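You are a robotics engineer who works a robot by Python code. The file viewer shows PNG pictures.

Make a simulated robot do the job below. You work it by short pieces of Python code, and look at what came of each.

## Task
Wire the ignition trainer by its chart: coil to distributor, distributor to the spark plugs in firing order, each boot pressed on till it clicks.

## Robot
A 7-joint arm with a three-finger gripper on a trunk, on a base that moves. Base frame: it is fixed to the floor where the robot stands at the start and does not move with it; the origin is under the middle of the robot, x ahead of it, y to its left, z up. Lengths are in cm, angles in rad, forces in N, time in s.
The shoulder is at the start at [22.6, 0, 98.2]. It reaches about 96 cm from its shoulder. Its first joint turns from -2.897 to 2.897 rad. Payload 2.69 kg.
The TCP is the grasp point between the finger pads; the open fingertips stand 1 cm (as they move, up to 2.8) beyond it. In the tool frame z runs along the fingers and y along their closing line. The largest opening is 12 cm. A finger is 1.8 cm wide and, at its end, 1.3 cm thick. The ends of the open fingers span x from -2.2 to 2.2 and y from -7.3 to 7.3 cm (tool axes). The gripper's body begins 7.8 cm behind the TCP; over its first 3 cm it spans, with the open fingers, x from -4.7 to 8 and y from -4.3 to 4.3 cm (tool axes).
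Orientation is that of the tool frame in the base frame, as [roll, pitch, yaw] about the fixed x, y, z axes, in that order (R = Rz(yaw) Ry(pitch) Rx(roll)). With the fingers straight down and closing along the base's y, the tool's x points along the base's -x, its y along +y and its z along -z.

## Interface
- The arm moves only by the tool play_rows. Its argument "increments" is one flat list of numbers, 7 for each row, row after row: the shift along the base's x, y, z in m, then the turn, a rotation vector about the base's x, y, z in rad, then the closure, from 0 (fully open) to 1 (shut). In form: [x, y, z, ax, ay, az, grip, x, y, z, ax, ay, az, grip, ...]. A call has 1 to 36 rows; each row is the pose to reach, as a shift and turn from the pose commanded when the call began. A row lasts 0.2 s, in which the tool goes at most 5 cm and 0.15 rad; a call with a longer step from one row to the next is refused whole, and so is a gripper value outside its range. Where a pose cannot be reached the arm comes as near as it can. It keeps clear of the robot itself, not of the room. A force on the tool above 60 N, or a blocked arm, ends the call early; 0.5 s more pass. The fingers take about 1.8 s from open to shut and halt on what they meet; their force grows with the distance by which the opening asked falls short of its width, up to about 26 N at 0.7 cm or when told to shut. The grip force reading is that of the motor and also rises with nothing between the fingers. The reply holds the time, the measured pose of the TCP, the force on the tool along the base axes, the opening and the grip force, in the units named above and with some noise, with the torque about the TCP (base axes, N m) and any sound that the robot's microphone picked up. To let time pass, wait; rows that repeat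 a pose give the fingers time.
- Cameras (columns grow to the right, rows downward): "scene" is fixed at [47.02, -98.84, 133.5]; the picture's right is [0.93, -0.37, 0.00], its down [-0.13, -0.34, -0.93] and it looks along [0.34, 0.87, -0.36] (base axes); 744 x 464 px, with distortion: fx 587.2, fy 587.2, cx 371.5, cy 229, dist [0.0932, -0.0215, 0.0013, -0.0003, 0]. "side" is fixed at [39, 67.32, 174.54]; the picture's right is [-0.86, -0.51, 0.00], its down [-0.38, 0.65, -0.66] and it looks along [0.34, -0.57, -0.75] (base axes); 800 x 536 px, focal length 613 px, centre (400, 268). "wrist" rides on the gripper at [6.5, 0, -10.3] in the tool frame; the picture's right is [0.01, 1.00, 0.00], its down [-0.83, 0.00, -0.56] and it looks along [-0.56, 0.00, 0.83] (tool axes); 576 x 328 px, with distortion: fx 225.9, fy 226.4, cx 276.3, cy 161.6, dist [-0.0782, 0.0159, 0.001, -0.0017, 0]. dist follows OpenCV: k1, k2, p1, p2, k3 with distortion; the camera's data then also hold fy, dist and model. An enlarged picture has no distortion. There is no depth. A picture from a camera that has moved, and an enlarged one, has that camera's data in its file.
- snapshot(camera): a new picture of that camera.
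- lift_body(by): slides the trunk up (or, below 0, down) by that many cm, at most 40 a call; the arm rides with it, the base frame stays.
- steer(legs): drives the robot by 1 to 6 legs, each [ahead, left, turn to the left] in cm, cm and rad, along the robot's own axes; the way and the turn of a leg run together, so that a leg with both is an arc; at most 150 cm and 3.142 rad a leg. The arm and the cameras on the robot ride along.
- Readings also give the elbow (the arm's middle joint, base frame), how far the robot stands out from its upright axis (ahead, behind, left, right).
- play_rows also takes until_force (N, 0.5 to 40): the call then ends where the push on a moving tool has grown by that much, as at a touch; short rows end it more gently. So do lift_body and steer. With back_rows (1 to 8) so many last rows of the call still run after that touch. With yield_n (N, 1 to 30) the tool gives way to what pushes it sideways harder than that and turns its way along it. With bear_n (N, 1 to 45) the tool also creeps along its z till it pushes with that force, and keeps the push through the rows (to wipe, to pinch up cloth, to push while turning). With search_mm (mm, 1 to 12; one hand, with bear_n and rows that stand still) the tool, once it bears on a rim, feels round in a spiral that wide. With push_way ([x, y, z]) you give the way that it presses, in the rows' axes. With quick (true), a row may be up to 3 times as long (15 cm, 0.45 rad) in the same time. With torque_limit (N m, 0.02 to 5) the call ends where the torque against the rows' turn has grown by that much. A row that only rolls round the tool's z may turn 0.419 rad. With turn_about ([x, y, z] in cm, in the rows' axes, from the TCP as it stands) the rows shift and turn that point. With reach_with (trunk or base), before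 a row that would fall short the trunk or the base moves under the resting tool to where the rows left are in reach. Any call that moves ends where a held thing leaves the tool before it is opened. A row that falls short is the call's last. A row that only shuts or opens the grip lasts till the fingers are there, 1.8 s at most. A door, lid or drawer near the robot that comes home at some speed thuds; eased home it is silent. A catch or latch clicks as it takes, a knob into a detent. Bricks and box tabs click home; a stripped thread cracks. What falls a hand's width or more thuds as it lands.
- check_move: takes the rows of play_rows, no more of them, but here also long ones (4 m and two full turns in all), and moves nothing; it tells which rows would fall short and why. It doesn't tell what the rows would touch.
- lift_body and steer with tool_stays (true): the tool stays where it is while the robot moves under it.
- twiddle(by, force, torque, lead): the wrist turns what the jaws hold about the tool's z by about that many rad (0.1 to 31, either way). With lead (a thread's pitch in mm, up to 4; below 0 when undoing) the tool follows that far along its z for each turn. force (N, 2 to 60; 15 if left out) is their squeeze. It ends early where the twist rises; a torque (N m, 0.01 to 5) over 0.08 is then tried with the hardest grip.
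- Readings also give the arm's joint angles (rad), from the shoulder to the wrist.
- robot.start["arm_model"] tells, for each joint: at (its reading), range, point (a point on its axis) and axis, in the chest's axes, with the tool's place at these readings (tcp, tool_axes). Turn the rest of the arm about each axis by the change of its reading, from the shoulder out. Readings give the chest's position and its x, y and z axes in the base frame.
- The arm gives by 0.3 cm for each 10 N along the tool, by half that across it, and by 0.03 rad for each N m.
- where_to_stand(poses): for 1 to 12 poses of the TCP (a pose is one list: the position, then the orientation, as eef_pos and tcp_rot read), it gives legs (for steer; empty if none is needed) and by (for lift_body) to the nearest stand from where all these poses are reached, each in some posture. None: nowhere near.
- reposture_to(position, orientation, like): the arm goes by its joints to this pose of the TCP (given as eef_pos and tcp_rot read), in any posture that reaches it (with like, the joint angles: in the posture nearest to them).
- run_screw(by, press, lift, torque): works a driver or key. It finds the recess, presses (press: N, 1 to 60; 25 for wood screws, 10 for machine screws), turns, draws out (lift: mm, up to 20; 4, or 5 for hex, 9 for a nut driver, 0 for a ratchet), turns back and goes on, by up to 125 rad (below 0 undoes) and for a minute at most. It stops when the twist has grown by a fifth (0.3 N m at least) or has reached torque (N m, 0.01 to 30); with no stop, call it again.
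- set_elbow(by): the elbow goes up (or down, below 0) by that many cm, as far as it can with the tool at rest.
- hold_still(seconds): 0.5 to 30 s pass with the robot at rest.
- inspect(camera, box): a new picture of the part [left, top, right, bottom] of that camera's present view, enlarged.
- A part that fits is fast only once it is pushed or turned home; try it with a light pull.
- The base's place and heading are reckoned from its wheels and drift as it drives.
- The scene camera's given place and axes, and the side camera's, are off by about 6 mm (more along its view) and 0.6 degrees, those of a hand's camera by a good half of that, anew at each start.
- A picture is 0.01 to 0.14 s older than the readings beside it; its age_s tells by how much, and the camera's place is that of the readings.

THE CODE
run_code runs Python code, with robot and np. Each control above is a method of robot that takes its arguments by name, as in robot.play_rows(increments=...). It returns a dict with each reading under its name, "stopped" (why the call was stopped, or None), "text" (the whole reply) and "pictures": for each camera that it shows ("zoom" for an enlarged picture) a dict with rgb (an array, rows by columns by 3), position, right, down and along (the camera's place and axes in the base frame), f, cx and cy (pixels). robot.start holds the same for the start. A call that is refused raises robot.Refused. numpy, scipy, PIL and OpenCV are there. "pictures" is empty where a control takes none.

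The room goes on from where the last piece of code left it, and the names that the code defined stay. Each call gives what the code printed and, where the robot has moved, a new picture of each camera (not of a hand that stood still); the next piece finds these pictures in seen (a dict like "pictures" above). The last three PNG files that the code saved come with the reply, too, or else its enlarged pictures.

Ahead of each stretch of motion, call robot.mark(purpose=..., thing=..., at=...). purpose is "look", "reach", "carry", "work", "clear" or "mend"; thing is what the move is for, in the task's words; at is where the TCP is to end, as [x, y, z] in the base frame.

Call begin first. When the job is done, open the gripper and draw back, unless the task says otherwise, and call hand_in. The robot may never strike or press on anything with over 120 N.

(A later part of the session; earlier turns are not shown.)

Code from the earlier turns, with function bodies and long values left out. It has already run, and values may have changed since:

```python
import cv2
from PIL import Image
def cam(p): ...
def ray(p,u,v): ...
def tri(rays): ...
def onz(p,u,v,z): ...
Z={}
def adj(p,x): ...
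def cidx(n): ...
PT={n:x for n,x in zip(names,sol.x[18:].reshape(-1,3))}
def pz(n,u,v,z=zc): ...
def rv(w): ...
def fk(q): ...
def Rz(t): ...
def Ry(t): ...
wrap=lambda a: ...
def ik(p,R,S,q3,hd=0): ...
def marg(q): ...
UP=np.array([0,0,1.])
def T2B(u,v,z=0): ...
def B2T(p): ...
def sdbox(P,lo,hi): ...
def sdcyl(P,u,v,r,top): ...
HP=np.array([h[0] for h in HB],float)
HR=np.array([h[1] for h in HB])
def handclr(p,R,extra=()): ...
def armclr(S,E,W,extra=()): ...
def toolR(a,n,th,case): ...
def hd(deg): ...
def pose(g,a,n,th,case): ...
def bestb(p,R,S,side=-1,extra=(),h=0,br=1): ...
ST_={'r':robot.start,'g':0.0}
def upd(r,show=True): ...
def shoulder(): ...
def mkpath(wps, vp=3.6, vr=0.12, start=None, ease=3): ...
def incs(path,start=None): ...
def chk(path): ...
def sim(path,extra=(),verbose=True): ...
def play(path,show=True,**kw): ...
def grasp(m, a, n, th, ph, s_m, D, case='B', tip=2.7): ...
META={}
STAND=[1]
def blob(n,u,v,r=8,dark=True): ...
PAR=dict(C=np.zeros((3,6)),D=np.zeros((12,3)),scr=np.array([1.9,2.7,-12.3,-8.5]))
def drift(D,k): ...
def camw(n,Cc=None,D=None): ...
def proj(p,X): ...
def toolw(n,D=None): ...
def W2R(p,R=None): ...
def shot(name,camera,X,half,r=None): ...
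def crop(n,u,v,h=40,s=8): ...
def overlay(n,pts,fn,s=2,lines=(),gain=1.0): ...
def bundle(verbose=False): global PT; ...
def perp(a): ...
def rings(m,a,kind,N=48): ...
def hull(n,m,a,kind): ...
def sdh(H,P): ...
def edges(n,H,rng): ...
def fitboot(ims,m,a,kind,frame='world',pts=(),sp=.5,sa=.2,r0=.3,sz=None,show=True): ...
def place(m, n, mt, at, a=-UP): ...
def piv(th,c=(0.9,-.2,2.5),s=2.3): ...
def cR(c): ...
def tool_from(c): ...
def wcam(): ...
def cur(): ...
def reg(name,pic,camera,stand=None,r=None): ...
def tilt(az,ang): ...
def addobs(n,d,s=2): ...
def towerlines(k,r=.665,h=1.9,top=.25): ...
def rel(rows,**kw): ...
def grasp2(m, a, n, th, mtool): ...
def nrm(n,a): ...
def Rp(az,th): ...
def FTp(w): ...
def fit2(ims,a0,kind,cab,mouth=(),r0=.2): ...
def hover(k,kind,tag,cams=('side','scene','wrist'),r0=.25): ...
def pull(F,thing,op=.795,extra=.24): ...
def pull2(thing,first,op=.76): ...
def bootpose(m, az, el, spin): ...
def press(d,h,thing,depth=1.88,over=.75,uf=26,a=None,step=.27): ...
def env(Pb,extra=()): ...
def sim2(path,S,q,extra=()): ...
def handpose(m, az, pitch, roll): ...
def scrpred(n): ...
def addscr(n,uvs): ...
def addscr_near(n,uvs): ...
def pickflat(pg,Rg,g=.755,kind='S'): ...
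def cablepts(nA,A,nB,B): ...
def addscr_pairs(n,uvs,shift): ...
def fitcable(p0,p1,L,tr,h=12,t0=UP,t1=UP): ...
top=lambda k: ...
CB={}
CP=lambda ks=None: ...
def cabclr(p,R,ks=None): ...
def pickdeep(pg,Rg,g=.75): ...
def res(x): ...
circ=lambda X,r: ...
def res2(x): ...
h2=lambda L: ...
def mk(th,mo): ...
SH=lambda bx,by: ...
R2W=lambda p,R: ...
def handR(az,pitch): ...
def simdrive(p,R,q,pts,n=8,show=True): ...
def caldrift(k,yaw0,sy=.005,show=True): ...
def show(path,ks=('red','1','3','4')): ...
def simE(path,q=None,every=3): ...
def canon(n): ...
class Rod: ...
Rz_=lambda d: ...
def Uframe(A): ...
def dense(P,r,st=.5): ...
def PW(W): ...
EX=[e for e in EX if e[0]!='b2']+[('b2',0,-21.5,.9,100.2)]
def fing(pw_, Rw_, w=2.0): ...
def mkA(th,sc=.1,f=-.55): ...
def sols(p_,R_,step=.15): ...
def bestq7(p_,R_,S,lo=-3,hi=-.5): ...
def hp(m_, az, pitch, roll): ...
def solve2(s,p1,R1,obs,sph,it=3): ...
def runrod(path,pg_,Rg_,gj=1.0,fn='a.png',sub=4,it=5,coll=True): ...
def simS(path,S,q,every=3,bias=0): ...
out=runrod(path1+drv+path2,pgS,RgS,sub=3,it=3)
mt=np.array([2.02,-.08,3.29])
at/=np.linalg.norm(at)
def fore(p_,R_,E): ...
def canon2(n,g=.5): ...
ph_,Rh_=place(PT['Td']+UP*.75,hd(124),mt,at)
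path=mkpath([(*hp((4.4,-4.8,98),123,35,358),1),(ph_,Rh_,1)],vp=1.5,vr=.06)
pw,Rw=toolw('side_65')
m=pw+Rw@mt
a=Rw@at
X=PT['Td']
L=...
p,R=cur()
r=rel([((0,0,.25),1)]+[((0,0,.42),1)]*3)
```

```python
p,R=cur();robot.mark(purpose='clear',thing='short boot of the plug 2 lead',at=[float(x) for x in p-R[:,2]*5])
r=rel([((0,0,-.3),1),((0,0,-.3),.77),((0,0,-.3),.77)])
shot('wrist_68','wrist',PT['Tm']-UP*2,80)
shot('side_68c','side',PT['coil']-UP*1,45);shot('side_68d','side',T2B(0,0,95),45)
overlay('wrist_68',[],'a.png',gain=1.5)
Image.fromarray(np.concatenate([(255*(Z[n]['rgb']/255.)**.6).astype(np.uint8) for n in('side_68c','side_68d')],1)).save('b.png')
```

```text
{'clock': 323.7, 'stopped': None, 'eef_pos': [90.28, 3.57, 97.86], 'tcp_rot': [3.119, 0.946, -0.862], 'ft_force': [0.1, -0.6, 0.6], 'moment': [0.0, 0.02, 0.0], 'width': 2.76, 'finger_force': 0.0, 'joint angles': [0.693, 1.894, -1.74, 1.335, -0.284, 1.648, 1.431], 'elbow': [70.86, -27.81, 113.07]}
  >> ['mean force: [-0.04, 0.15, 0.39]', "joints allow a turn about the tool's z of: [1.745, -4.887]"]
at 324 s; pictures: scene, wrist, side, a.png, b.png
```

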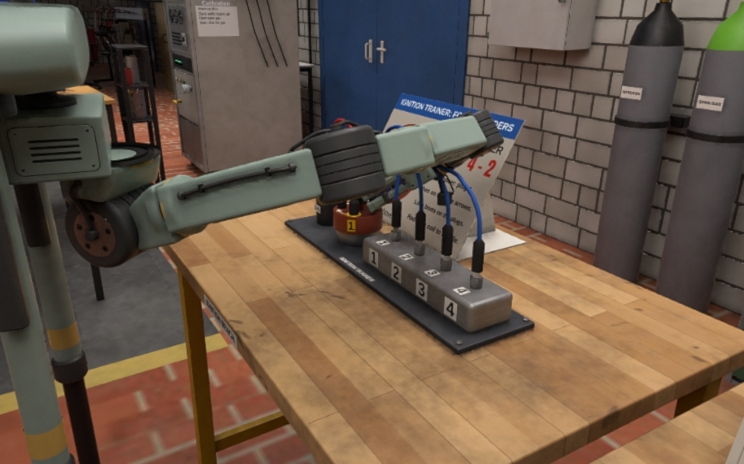

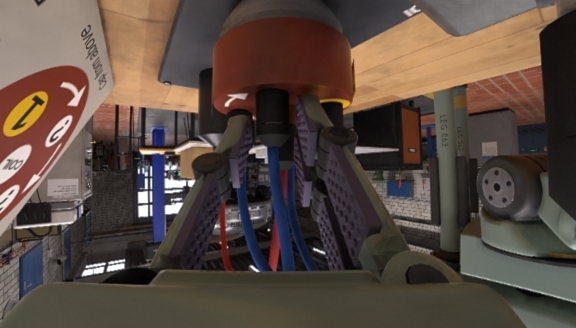

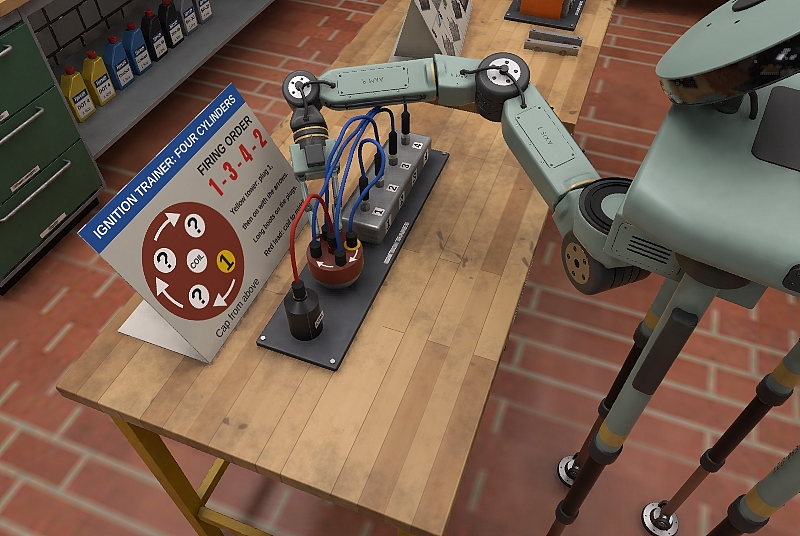

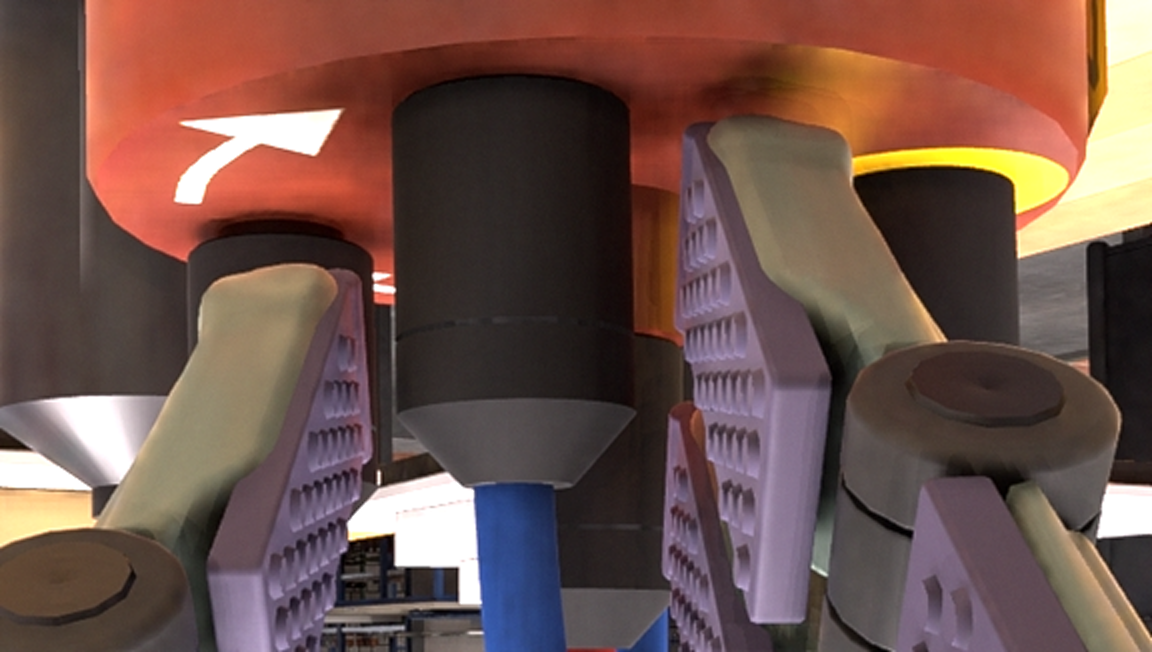

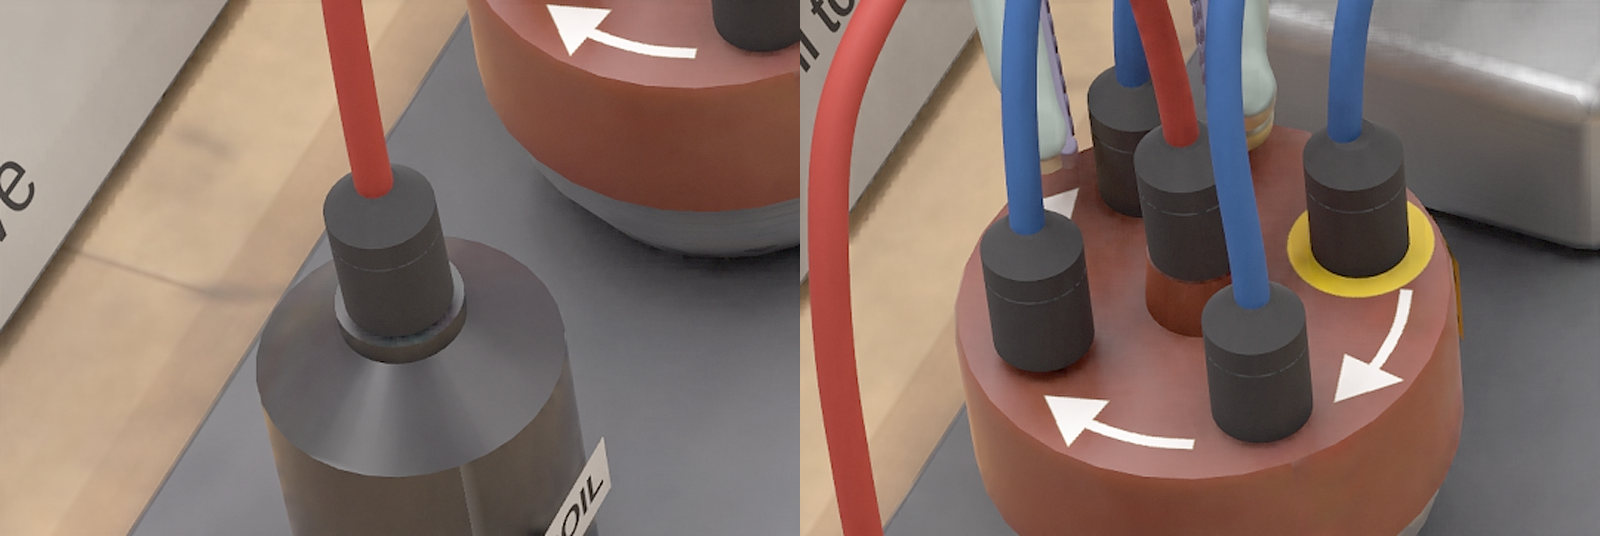

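```python
CB['2']=np.array([T2B(*x) for x in dense(np.r_[out[-1][0],[[2.4,-2.4,97.4]]],.3)[:,:3]])
HO=np.r_[np.c_[HP,HR],[[x,2.1,z,.8] for x in(-1.4,1.4) for z in(-2,0,2)],[[0,-2.1,z,.8] for z in(-2,0,2)]]
def show2(path,ks=('red','1','2','3','4')):
    o=[]
    for p_,R_,g in path:
        pw_,Rw_=R2W(p_,R_);H=pw_+HO[:,:3]@Rw_.T;d={k:(np.linalg.norm(H[:,None]-CB[k][None],axis=2)-HO[:,3:]).min()-.35 for k in ks};k=min(d,key=d.get);hc=handclr(pw_,Rw_,EX);o.append('%.1f%s/%.0f%s'%(d[k],k[0],hc[0],hc[1][:2]))
    print(' '.join(o))
def tp(P,z_az,pitch,x_az=None,case='A'):
    # TCP pose by hand direction; case A: camera beneath, B: camera above
    z=np.cos(np.radians(pitch))*hd(z_az)-np.sin(np.radians(pitch))*UP;up=np.sin(np.radians(pitch))*hd(z_az)+np.cos(np.radians(pitch))*UP
    x=up if case=='B' else -up
    if x_az is not None:x=rv(z*np.radians(x_az))@x
    return W2R(T2B(*P),np.stack([x,np.cross(z,x),z],1))
p,R=cur();g0=.77
Wr=[(p-R[:,2]*4.5+UP*.6,R,g0),(*tp((9,-8.5,106.5),117,32),g0),(*tp((8.5,-7.5,115),105,30),g0),(*tp((4,2,120),92,32),g0),(*tp((-2,17,117),84,45),g0),(*tp((-4,28,106),92,68),g0),(*tp((-3.5,30,98),105,86),g0)]
path=mkpath(Wr,vp=4,vr=.13);print(len(path));q=simS(path,shoulder()[0],np.array(ST_['r']['joint angles']),2);show2(path);print(chk(path))
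o_=simdrive(*Wr[-1][:2],q,[(20.3,-7.2),(9,15),(9,62),(32,68.5)])
```

```text
23
[[  0.69   1.88  -1.72   1.32  -0.3    1.67   1.45   0.28  71.36 -27.78 112.92   6.8 ]
 [  0.64   1.89  -1.69   1.13  -0.3    1.81   1.45   0.19  72.24 -26.31 113.19   7.7 ]
 [  0.59   1.92  -1.67   0.91  -0.2    1.87   1.55   0.13  72.88 -24.53 114.27  11.  ]
 [  0.7    2.01  -1.57   1.02  -0.12   1.72   1.75   0.15  69.82 -26.64 117.89  14.6 ]
 [  0.83   2.09  -1.42   1.31  -0.14   1.44   1.97   0.08  66.27 -28.8  120.61  14.6 ]
 [  0.88   2.15  -1.32   1.55  -0.2    1.19   2.17   0.01  64.06 -28.98 122.95  14.6 ]
 [  0.8    2.16  -1.22   1.69  -0.43   1.06   2.48   0.01  65.39 -27.19 123.3   14.6 ]
 [  0.58   2.16  -1.22   1.69  -0.68   1.12   2.77   0.01  69.08 -21.7  123.38  14.6 ]
 [  0.33   2.13  -1.32   1.64  -0.84   1.23   2.88   0.03  72.38 -14.85 122.38  14.6 ]
 [  0.09   2.11  -1.47   1.54  -0.94   1.37   2.83   0.06  74.    -7.86 121.11  14.6 ]
 [ -0.07   2.06  -1.57   1.45  -1.04   1.5    2.73   0.11  74.65  -2.71 119.21  14.6 ]
 [ -0.12   2.03  -1.59   1.43  -1.08   1.55   2.7    0.14  74.84  -1.16 118.27  14.6 ]
 [ -0.12   2.03  -1.59   1.43  -1.08   1.55   2.7    0.14  74.84  -1.16 118.27  14.6 ]]
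  min margin 0.0 min clr 6.8
0.92/3b1 1.52/3b1 2.24/4b1 3.22/5ch 2.42/6ch 1.92/9ch 2.52/12ch 4.32/15ch 5.22/17b1 4.12/18b1 4.62/18b1 5.3r/19di 6.5r/19di 7.1r/19co 6.4r/18co 5.8r/17co 5.6r/15co 5.9r/13co 6.3r/12co 7.0r/11co 7.7r/11co 8.0r/10co 8.1r/10co
['every row is in reach']
[[ -0.01   2.01  -1.54   1.49  -1.11   1.57   2.68   0.16  74.2   -1.03 117.78  15.9 ]
 [  0.14   1.94  -1.44   1.57  -1.17   1.63   2.63   0.23  72.44  -0.46 115.74  15.2 ]
 [  0.29   1.95  -1.44   1.61  -1.14   1.62   2.53   0.21  68.88   0.34 116.26  17.  ]
 [  0.41   1.96  -1.44   1.62  -1.13   1.62   2.41   0.21  64.95   1.75 116.42  17.6 ]
 [  0.62   1.93  -1.39   1.69  -1.14   1.65   2.29   0.24  61.02   3.89 115.65  18.1 ]
 [  0.88   1.83  -1.29   1.76  -1.19   1.75   2.13   0.26  56.42   7.93 112.71  17.9 ]
 [  1.1    1.82  -1.29   1.73  -1.2    1.78   1.87   0.23  50.42  14.71 112.33  18.  ]
 [  1.24   1.79  -1.29   1.59  -1.27   1.84   1.59   0.17  46.27  23.84 111.1   18.  ]
 [  1.38   1.83  -1.34   1.57  -1.23   1.8    1.42   0.2   44.57  29.24 112.56  19.1 ]
 [  1.56   1.88  -1.34   1.72  -1.16   1.76   1.39   0.25  44.09  30.1  114.11  19.1 ]
 [  1.73   1.86  -1.29   1.84  -1.14   1.77   1.35   0.24  44.02  31.47 113.75  18.7 ]
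 [  1.92   1.92  -1.29   1.93  -1.08   1.72   1.25   0.25  43.54  34.72 115.52  20.1 ]]
at 324 s; pictures: scene, wrist, side
```

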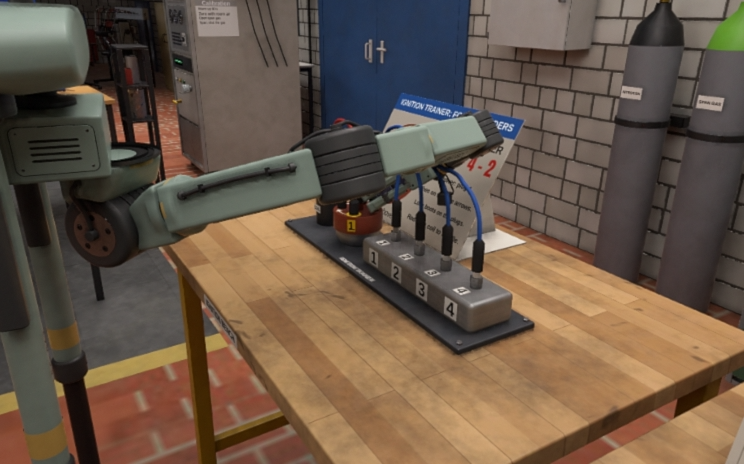

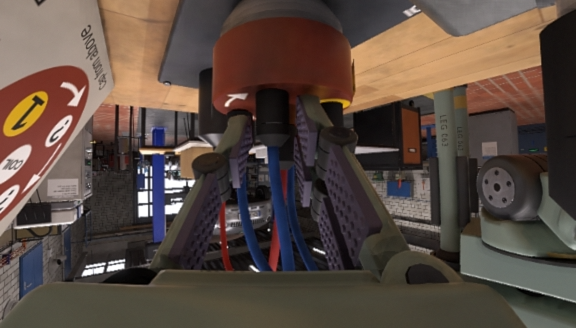

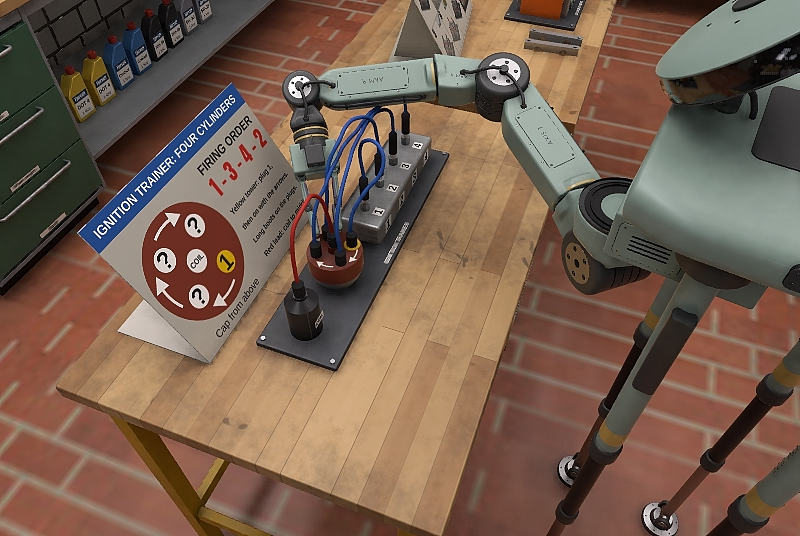

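```python
Wr=[(p-R[:,2]*4.5+UP*.6,R,g0),(*tp((9,-8.5,106.5),117,32),g0),(*tp((8.5,-7.5,114.5),106,30,-4),g0),(*tp((4,2,118.5),95,32,-12),g0),(*tp((-3,17,115),90,45,-22),g0),(*tp((-5,28,105),97,68,-22),g0),(*tp((-4,30,98),105,86,-15),g0)]
path=mkpath(Wr,vp=3.8,vr=.13);q=simS(path,shoulder()[0],np.array(ST_['r']['joint angles']),3);show2(path);c_=chk(path);print(c_)
assert 'every row' in c_[0]
robot.mark(purpose='clear',thing='short boot of the plug 2 lead',at=[float(x) for x in Wr[-1][0]])
r=play(path)
```

```text
[[  0.69   1.88  -1.72   1.32  -0.3    1.67   1.45   0.28  71.36 -27.78 112.92   6.8 ]
 [  0.58   1.89  -1.69   0.96  -0.26   1.89   1.47   0.12  73.36 -24.4  113.19   8.4 ]
 [  0.7    1.99  -1.52   1.04  -0.17   1.71   1.69   0.18  70.03 -26.96 117.12  14.6 ]
 [  0.84   2.07  -1.34   1.46  -0.21   1.31   1.85   0.09  66.05 -29.25 120.37  14.6 ]
 [  0.8    2.16  -1.27   1.71  -0.36   1.07   2.02   0.    65.54 -26.92 123.39  14.6 ]
 [  0.45   2.16  -1.32   1.7   -0.68   1.15   2.28   0.    70.79 -18.22 123.19  14.6 ]
 [  0.05   2.11  -1.52   1.54  -0.94   1.38   2.41   0.05  73.99  -6.49 121.07  14.6 ]
 [ -0.12   2.04  -1.59   1.45  -1.08   1.55   2.44   0.13  74.76  -1.3  118.49  14.6 ]
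 [ -0.12   2.04  -1.59   1.45  -1.08   1.55   2.44   0.13  74.76  -1.3  118.49  14.6 ]]
  min margin 0.0 min clr 6.8
0.92/3b1 1.52/3b1 2.24/4b1 3.22/5ch 2.42/6ch 1.82/9ch 2.32/12ch 3.82/14ch 5.12/17b1 3.62/17b1 3.1r/18b1 3.5r/18di 5.0r/17co 4.9r/16co 4.1r/15co 3.9r/14co 4.4r/13co 5.5r/12co 6.6r/11co 7.6r/11co 8.1r/10co 8.3r/10co
['every row is in reach']
{'clock': 328.5, 'stopped': None, 'eef_pos': [78.09, 36.01, 97.96], 'tcp_rot': [-3.125, 0.07, -0.896], 'ft_force': [-0.5, -0.4, 0.2], 'moment': [0.02, -0.02, 0.02], 'width': 2.76, 'finger_force': 0.1, 'joint angles': [-0.113, 1.937, -1.482, 1.449, -1.185, 1.632, 2.482], 'elbow': [75.89, -1.03, 115.63]}
  >> ["joints allow a turn about the tool's z of: [0.524, -5.411]"]
at 328 s; pictures: scene, wrist, side
```

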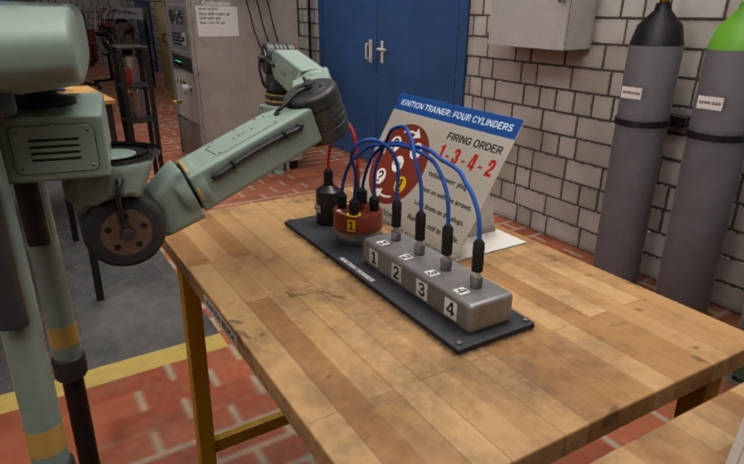

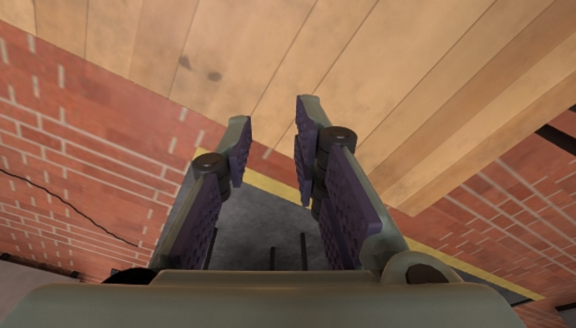

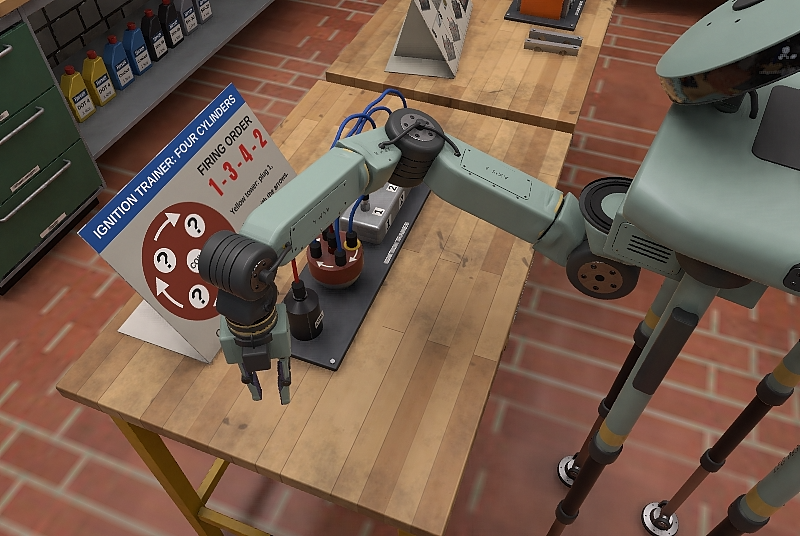

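```python
def crop(n,X,w=330,h=520,s=None,g=.65,lines=()):
    c=camw(n);ppc=c['f']/np.linalg.norm(X-c['position']);k=(s or 60)/ppc;u,v=proj(c,X)
    M=np.array([[k,0,w/2-k*u],[0,k,h/2-k*v]]);im=cv2.warpAffine((255*(Z[n]['rgb']/255.)**g).astype(np.uint8),M,(w,h),flags=cv2.INTER_CUBIC)
    for L in lines:
        q_=(proj(c,L)-[u,v])*k+[w/2,h/2];cv2.polylines(im,[(q_*16).astype(np.int32)],False,(255,255,0),1,cv2.LINE_AA,4)
    return im
T=[]
for k in('P1','P2','P3','P4'):
    shot('scene_70'+k,'scene',PT[k]-UP*2,62);T.append(crop('scene_70'+k,PT[k]-UP*1.8,h=640,s=68,lines=[rg[::] for rg in rings(PT[k]-UP*3.1,-UP,'L')[:2]]))
Image.fromarray(np.concatenate(T,1)).save('a.png')
shot('scene_70c','scene',PT['coil']-UP*1,62);shot('scene_70d','scene',PT['Tm']-UP*1,62)
T=[crop('scene_70c',PT['coil']-UP*1,w=420,h=600,s=110,lines=rings(PT['coil']-UP*1.87,-UP,'S')[:2]),crop('scene_70d',PT['Tm']-UP*1.5,w=1000,h=600,s=100,lines=sum([rings(PT[k]-UP*1.87,-UP,'S')[1:2] for k in('T1','Tb','Tc','Td','Tm')],[]))]
Image.fromarray(np.concatenate(T,1)).save('b.png')
T=[crop('wrist_64',PT['coil']-UP*1,w=500,h=500,s=100)[::-1,::-1],crop('wrist_64',PT['Tm']-UP*1,w=500,h=500,s=100)[::-1,::-1],crop('wrist_65',PT['coil']-UP*1,w=500,h=500,s=100)[::-1,::-1]]
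Image.fromarray(np.concatenate(T,1)).save('c.png')
```

```text
at 328 s; pictures: a.png, b.png, c.png
```

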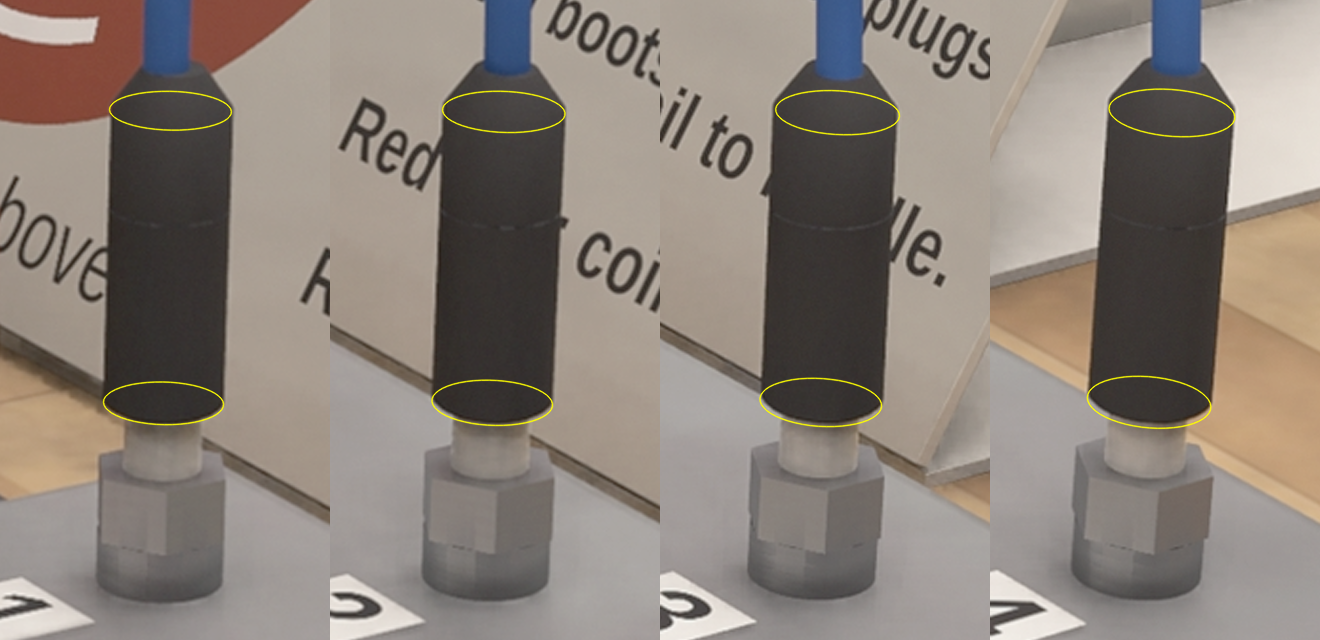

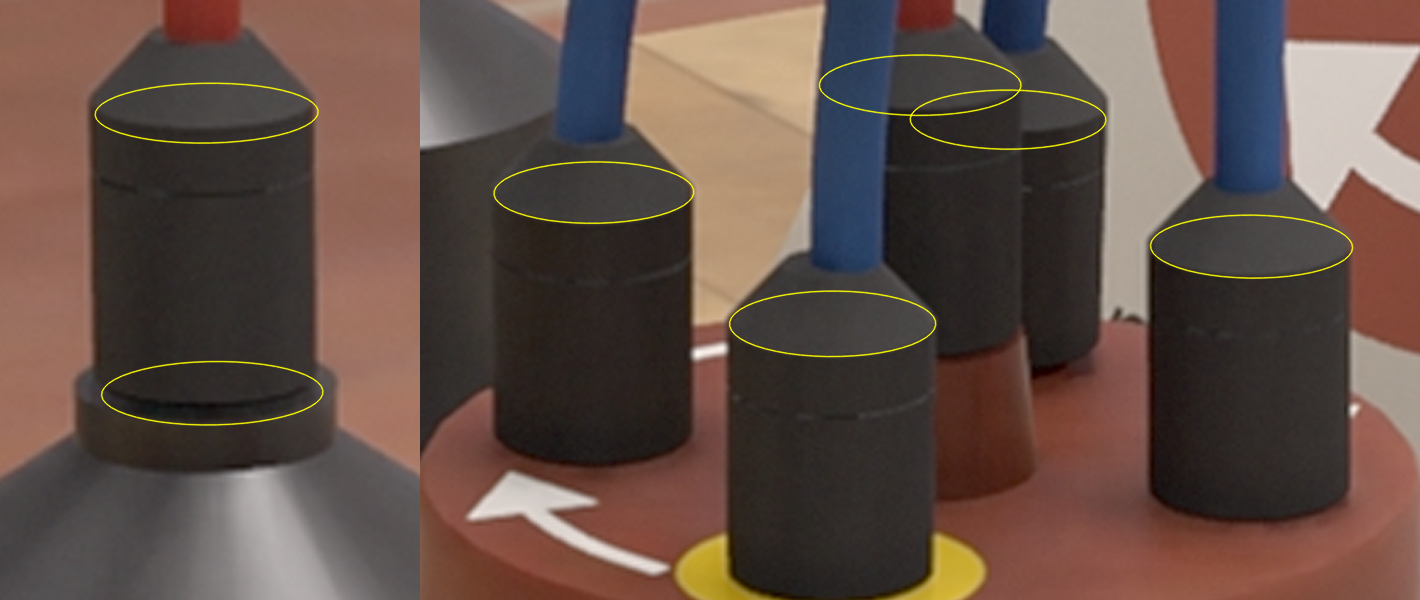

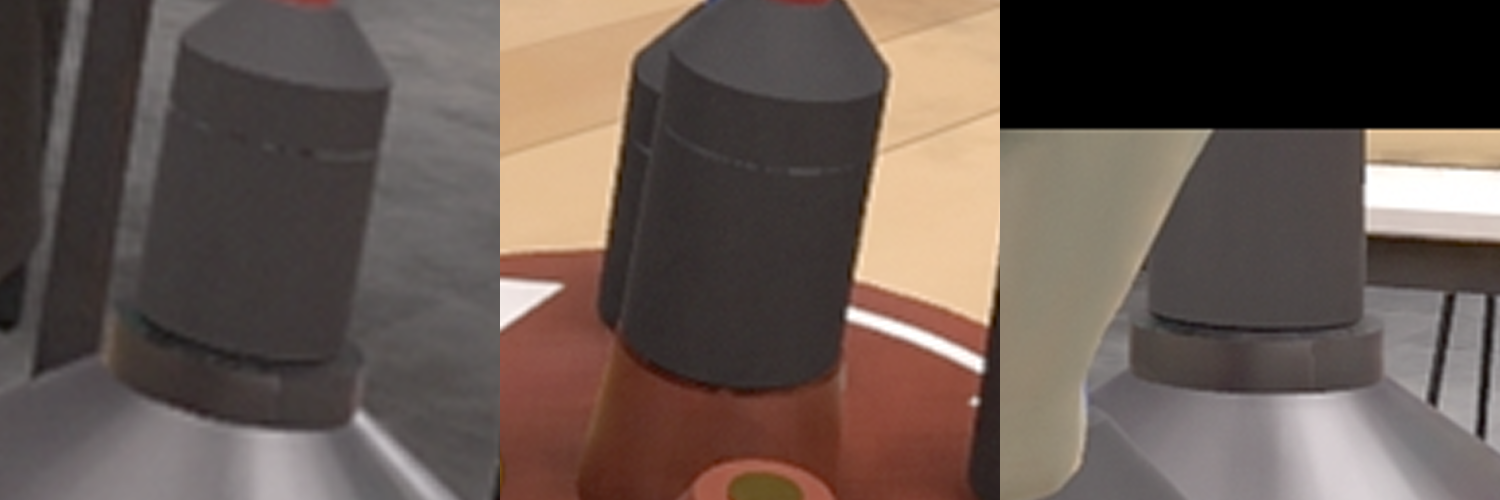

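```python
ns=['scene_18','scene_19','scene_20','scene_21','scene_70c']
T=[]
for n in ns:
    im=crop(n,PT['coil']-UP*.6,w=320,h=560,s=105,lines=rings(PT['coil']-UP*1.87,-UP,'S'));cv2.putText(im,'%s z%.2f'%(n,META[n]['p'][2]),(4,16),0,.55,(255,255,255));T.append(im)
Image.fromarray(np.concatenate(T,1)).save('a.png')
ns=[n for n in Z if n.startswith('side') and n in META and Z[n]['f']>2500 and 0<proj(camw(n),PT['coil'])[0]<800 and 0<proj(camw(n),PT['coil'])[1]<536];print(ns)
T=[]
for n in ns[-8:]:
    im=crop(n,PT['coil']-UP*.6,w=320,h=440,s=105,lines=rings(PT['coil']-UP*1.87,-UP,'S'));cv2.putText(im,'%s z%.2f'%(n,META[n]['p'][2]),(4,16),0,.55,(255,255,255));T.append(im)
while len(T)<8:T.append(T[0]*0)
Image.fromarray(np.concatenate([np.concatenate(T[:4],1),np.concatenate(T[4:],1)],0)).save('b.png')
T=[crop(n,PT['coil']-UP*1.8,w=520,h=330,s=150)[::-1,::-1] for n in('wrist_65','wrist_66','wrist_68')]
T2=[crop(n,PT[k]-UP*1.8,w=520,h=330,s=150)[::-1,::-1] for n,k in(('wrist_65','Tc'),('wrist_67z','Td'),('wrist_68','Tm'))]
Image.fromarray(np.concatenate([np.concatenate(T,1),np.concatenate(T2,1)],0)).save('c.png')
```

```text
['side_9b', 'side_17', 'side_34', 'side_48', 'side_49', 'side_68c']
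at 328 s; pictures: a.png, b.png, c.png
```

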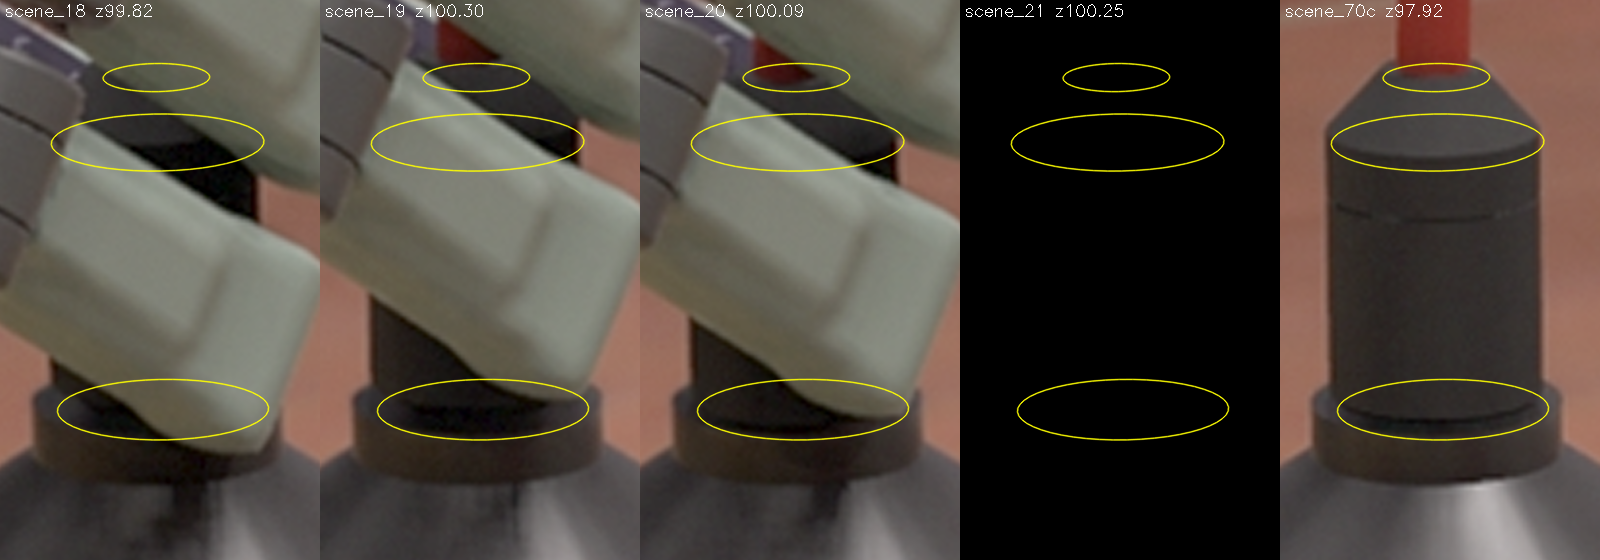

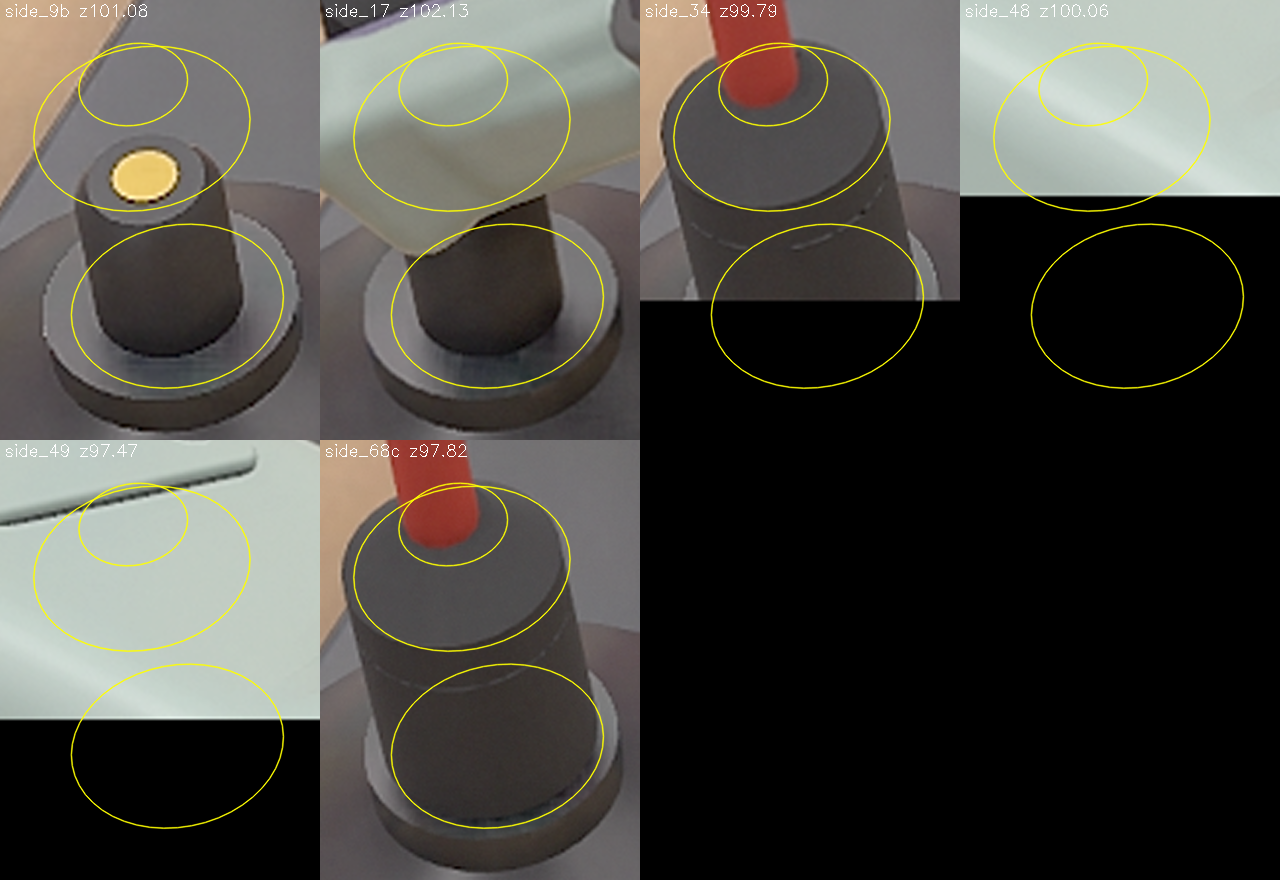

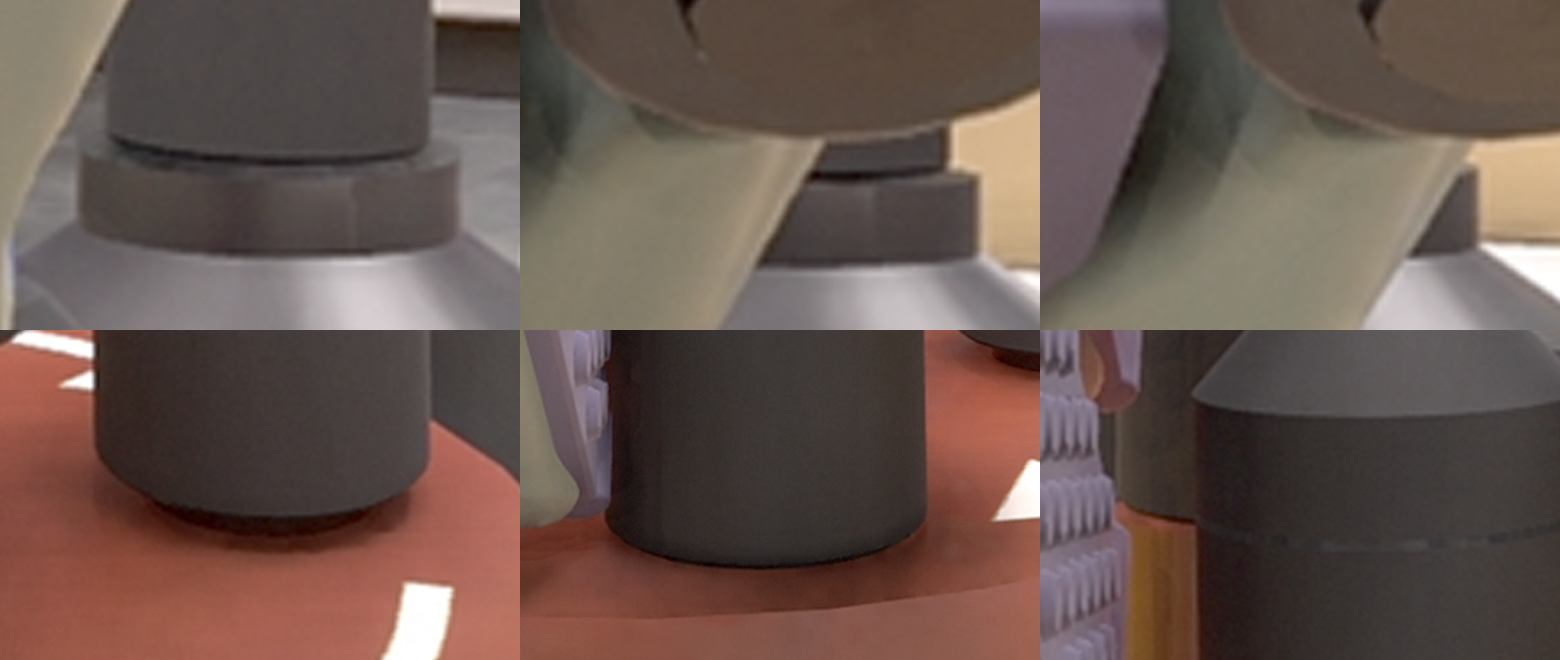

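```python
mt,at=mk(36,(-2.0,-.05,3.3))
pT,RT_=place(PT['Tc']-UP*1.65,hd(-119),mt,at)
robot.mark(purpose='mend',thing='short boot of the plug 4 lead, standing proud on the third tower',at=[float(x) for x in pT])
r=upd(robot.steer(legs=[[-11,22,0],[0,48,0],[22.5,7,0]],tool_stays=True));print(r['robot x, y, heading'])
STAND[0]=10;PAR['D'][10]=PAR['D'][9]
```

```text
{'clock': 348.5, 'stopped': None, 'eef_pos': [77.09, 34.32, 97.99], 'tcp_rot': [-3.122, 0.07, -0.904], 'ft_force': [-1.0, -0.1, 0.1], 'moment': [0.02, 0.0, 0.0], 'width': 2.76, 'finger_force': 0.1, 'joint angles': [1.908, 1.618, -1.086, 1.986, -1.237, 2.011, 1.047], 'elbow': [45.06, 32.45, 106.35]}
[32.65, 67.67, -0.037]
at 348 s; pictures: scene, wrist, side
```

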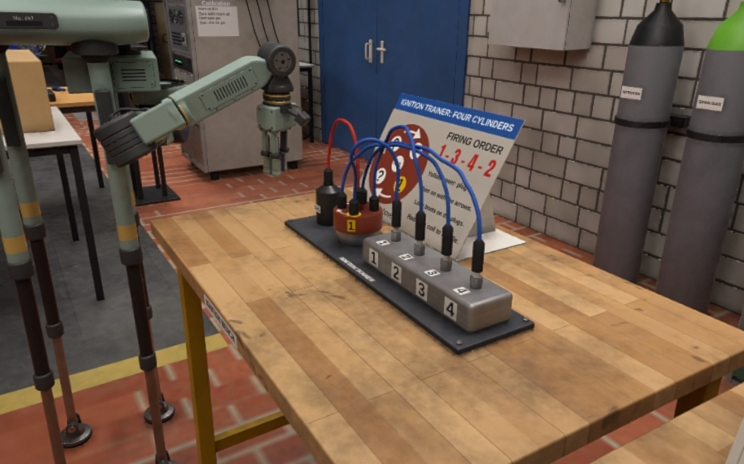

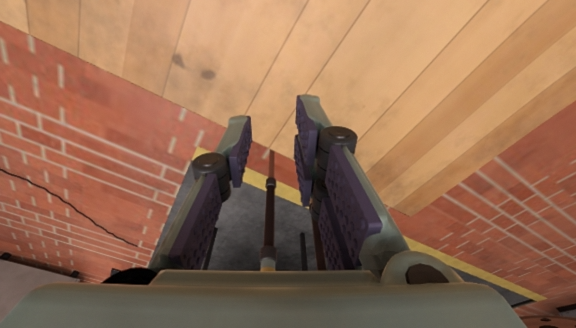

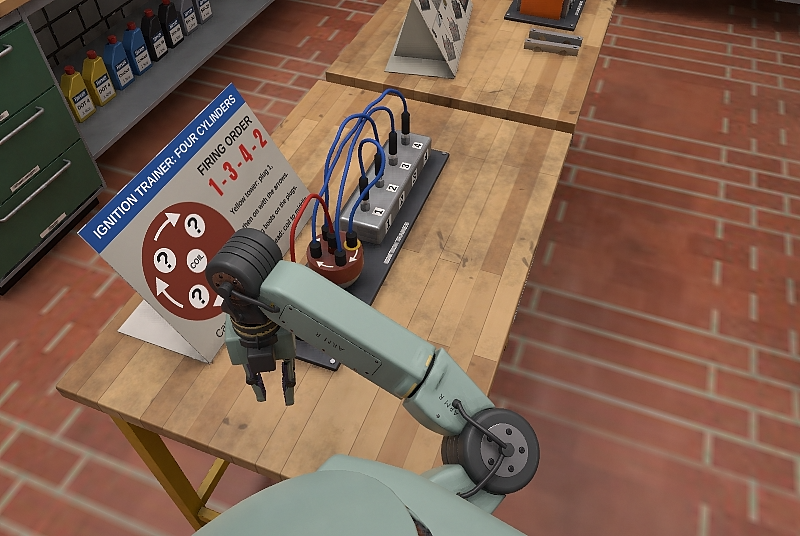

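```python
PAR['D'][10]=PAR['D'][9]+np.array([1.3,1.5,.008])
p,R=cur();pw,Rw=R2W(p,R)
shot('side_71h','side',pw-Rw[:,2]*5,70);shot('scene_71h','scene',pw-Rw[:,2]*6,62)
overlay('side_71h',[x for s,x in scrpred('side_71h')],'a.png');overlay('scene_71h',[x for s,x in scrpred('scene_71h')],'b.png')
```

```text
at 348 s; pictures: a.png, b.png
```

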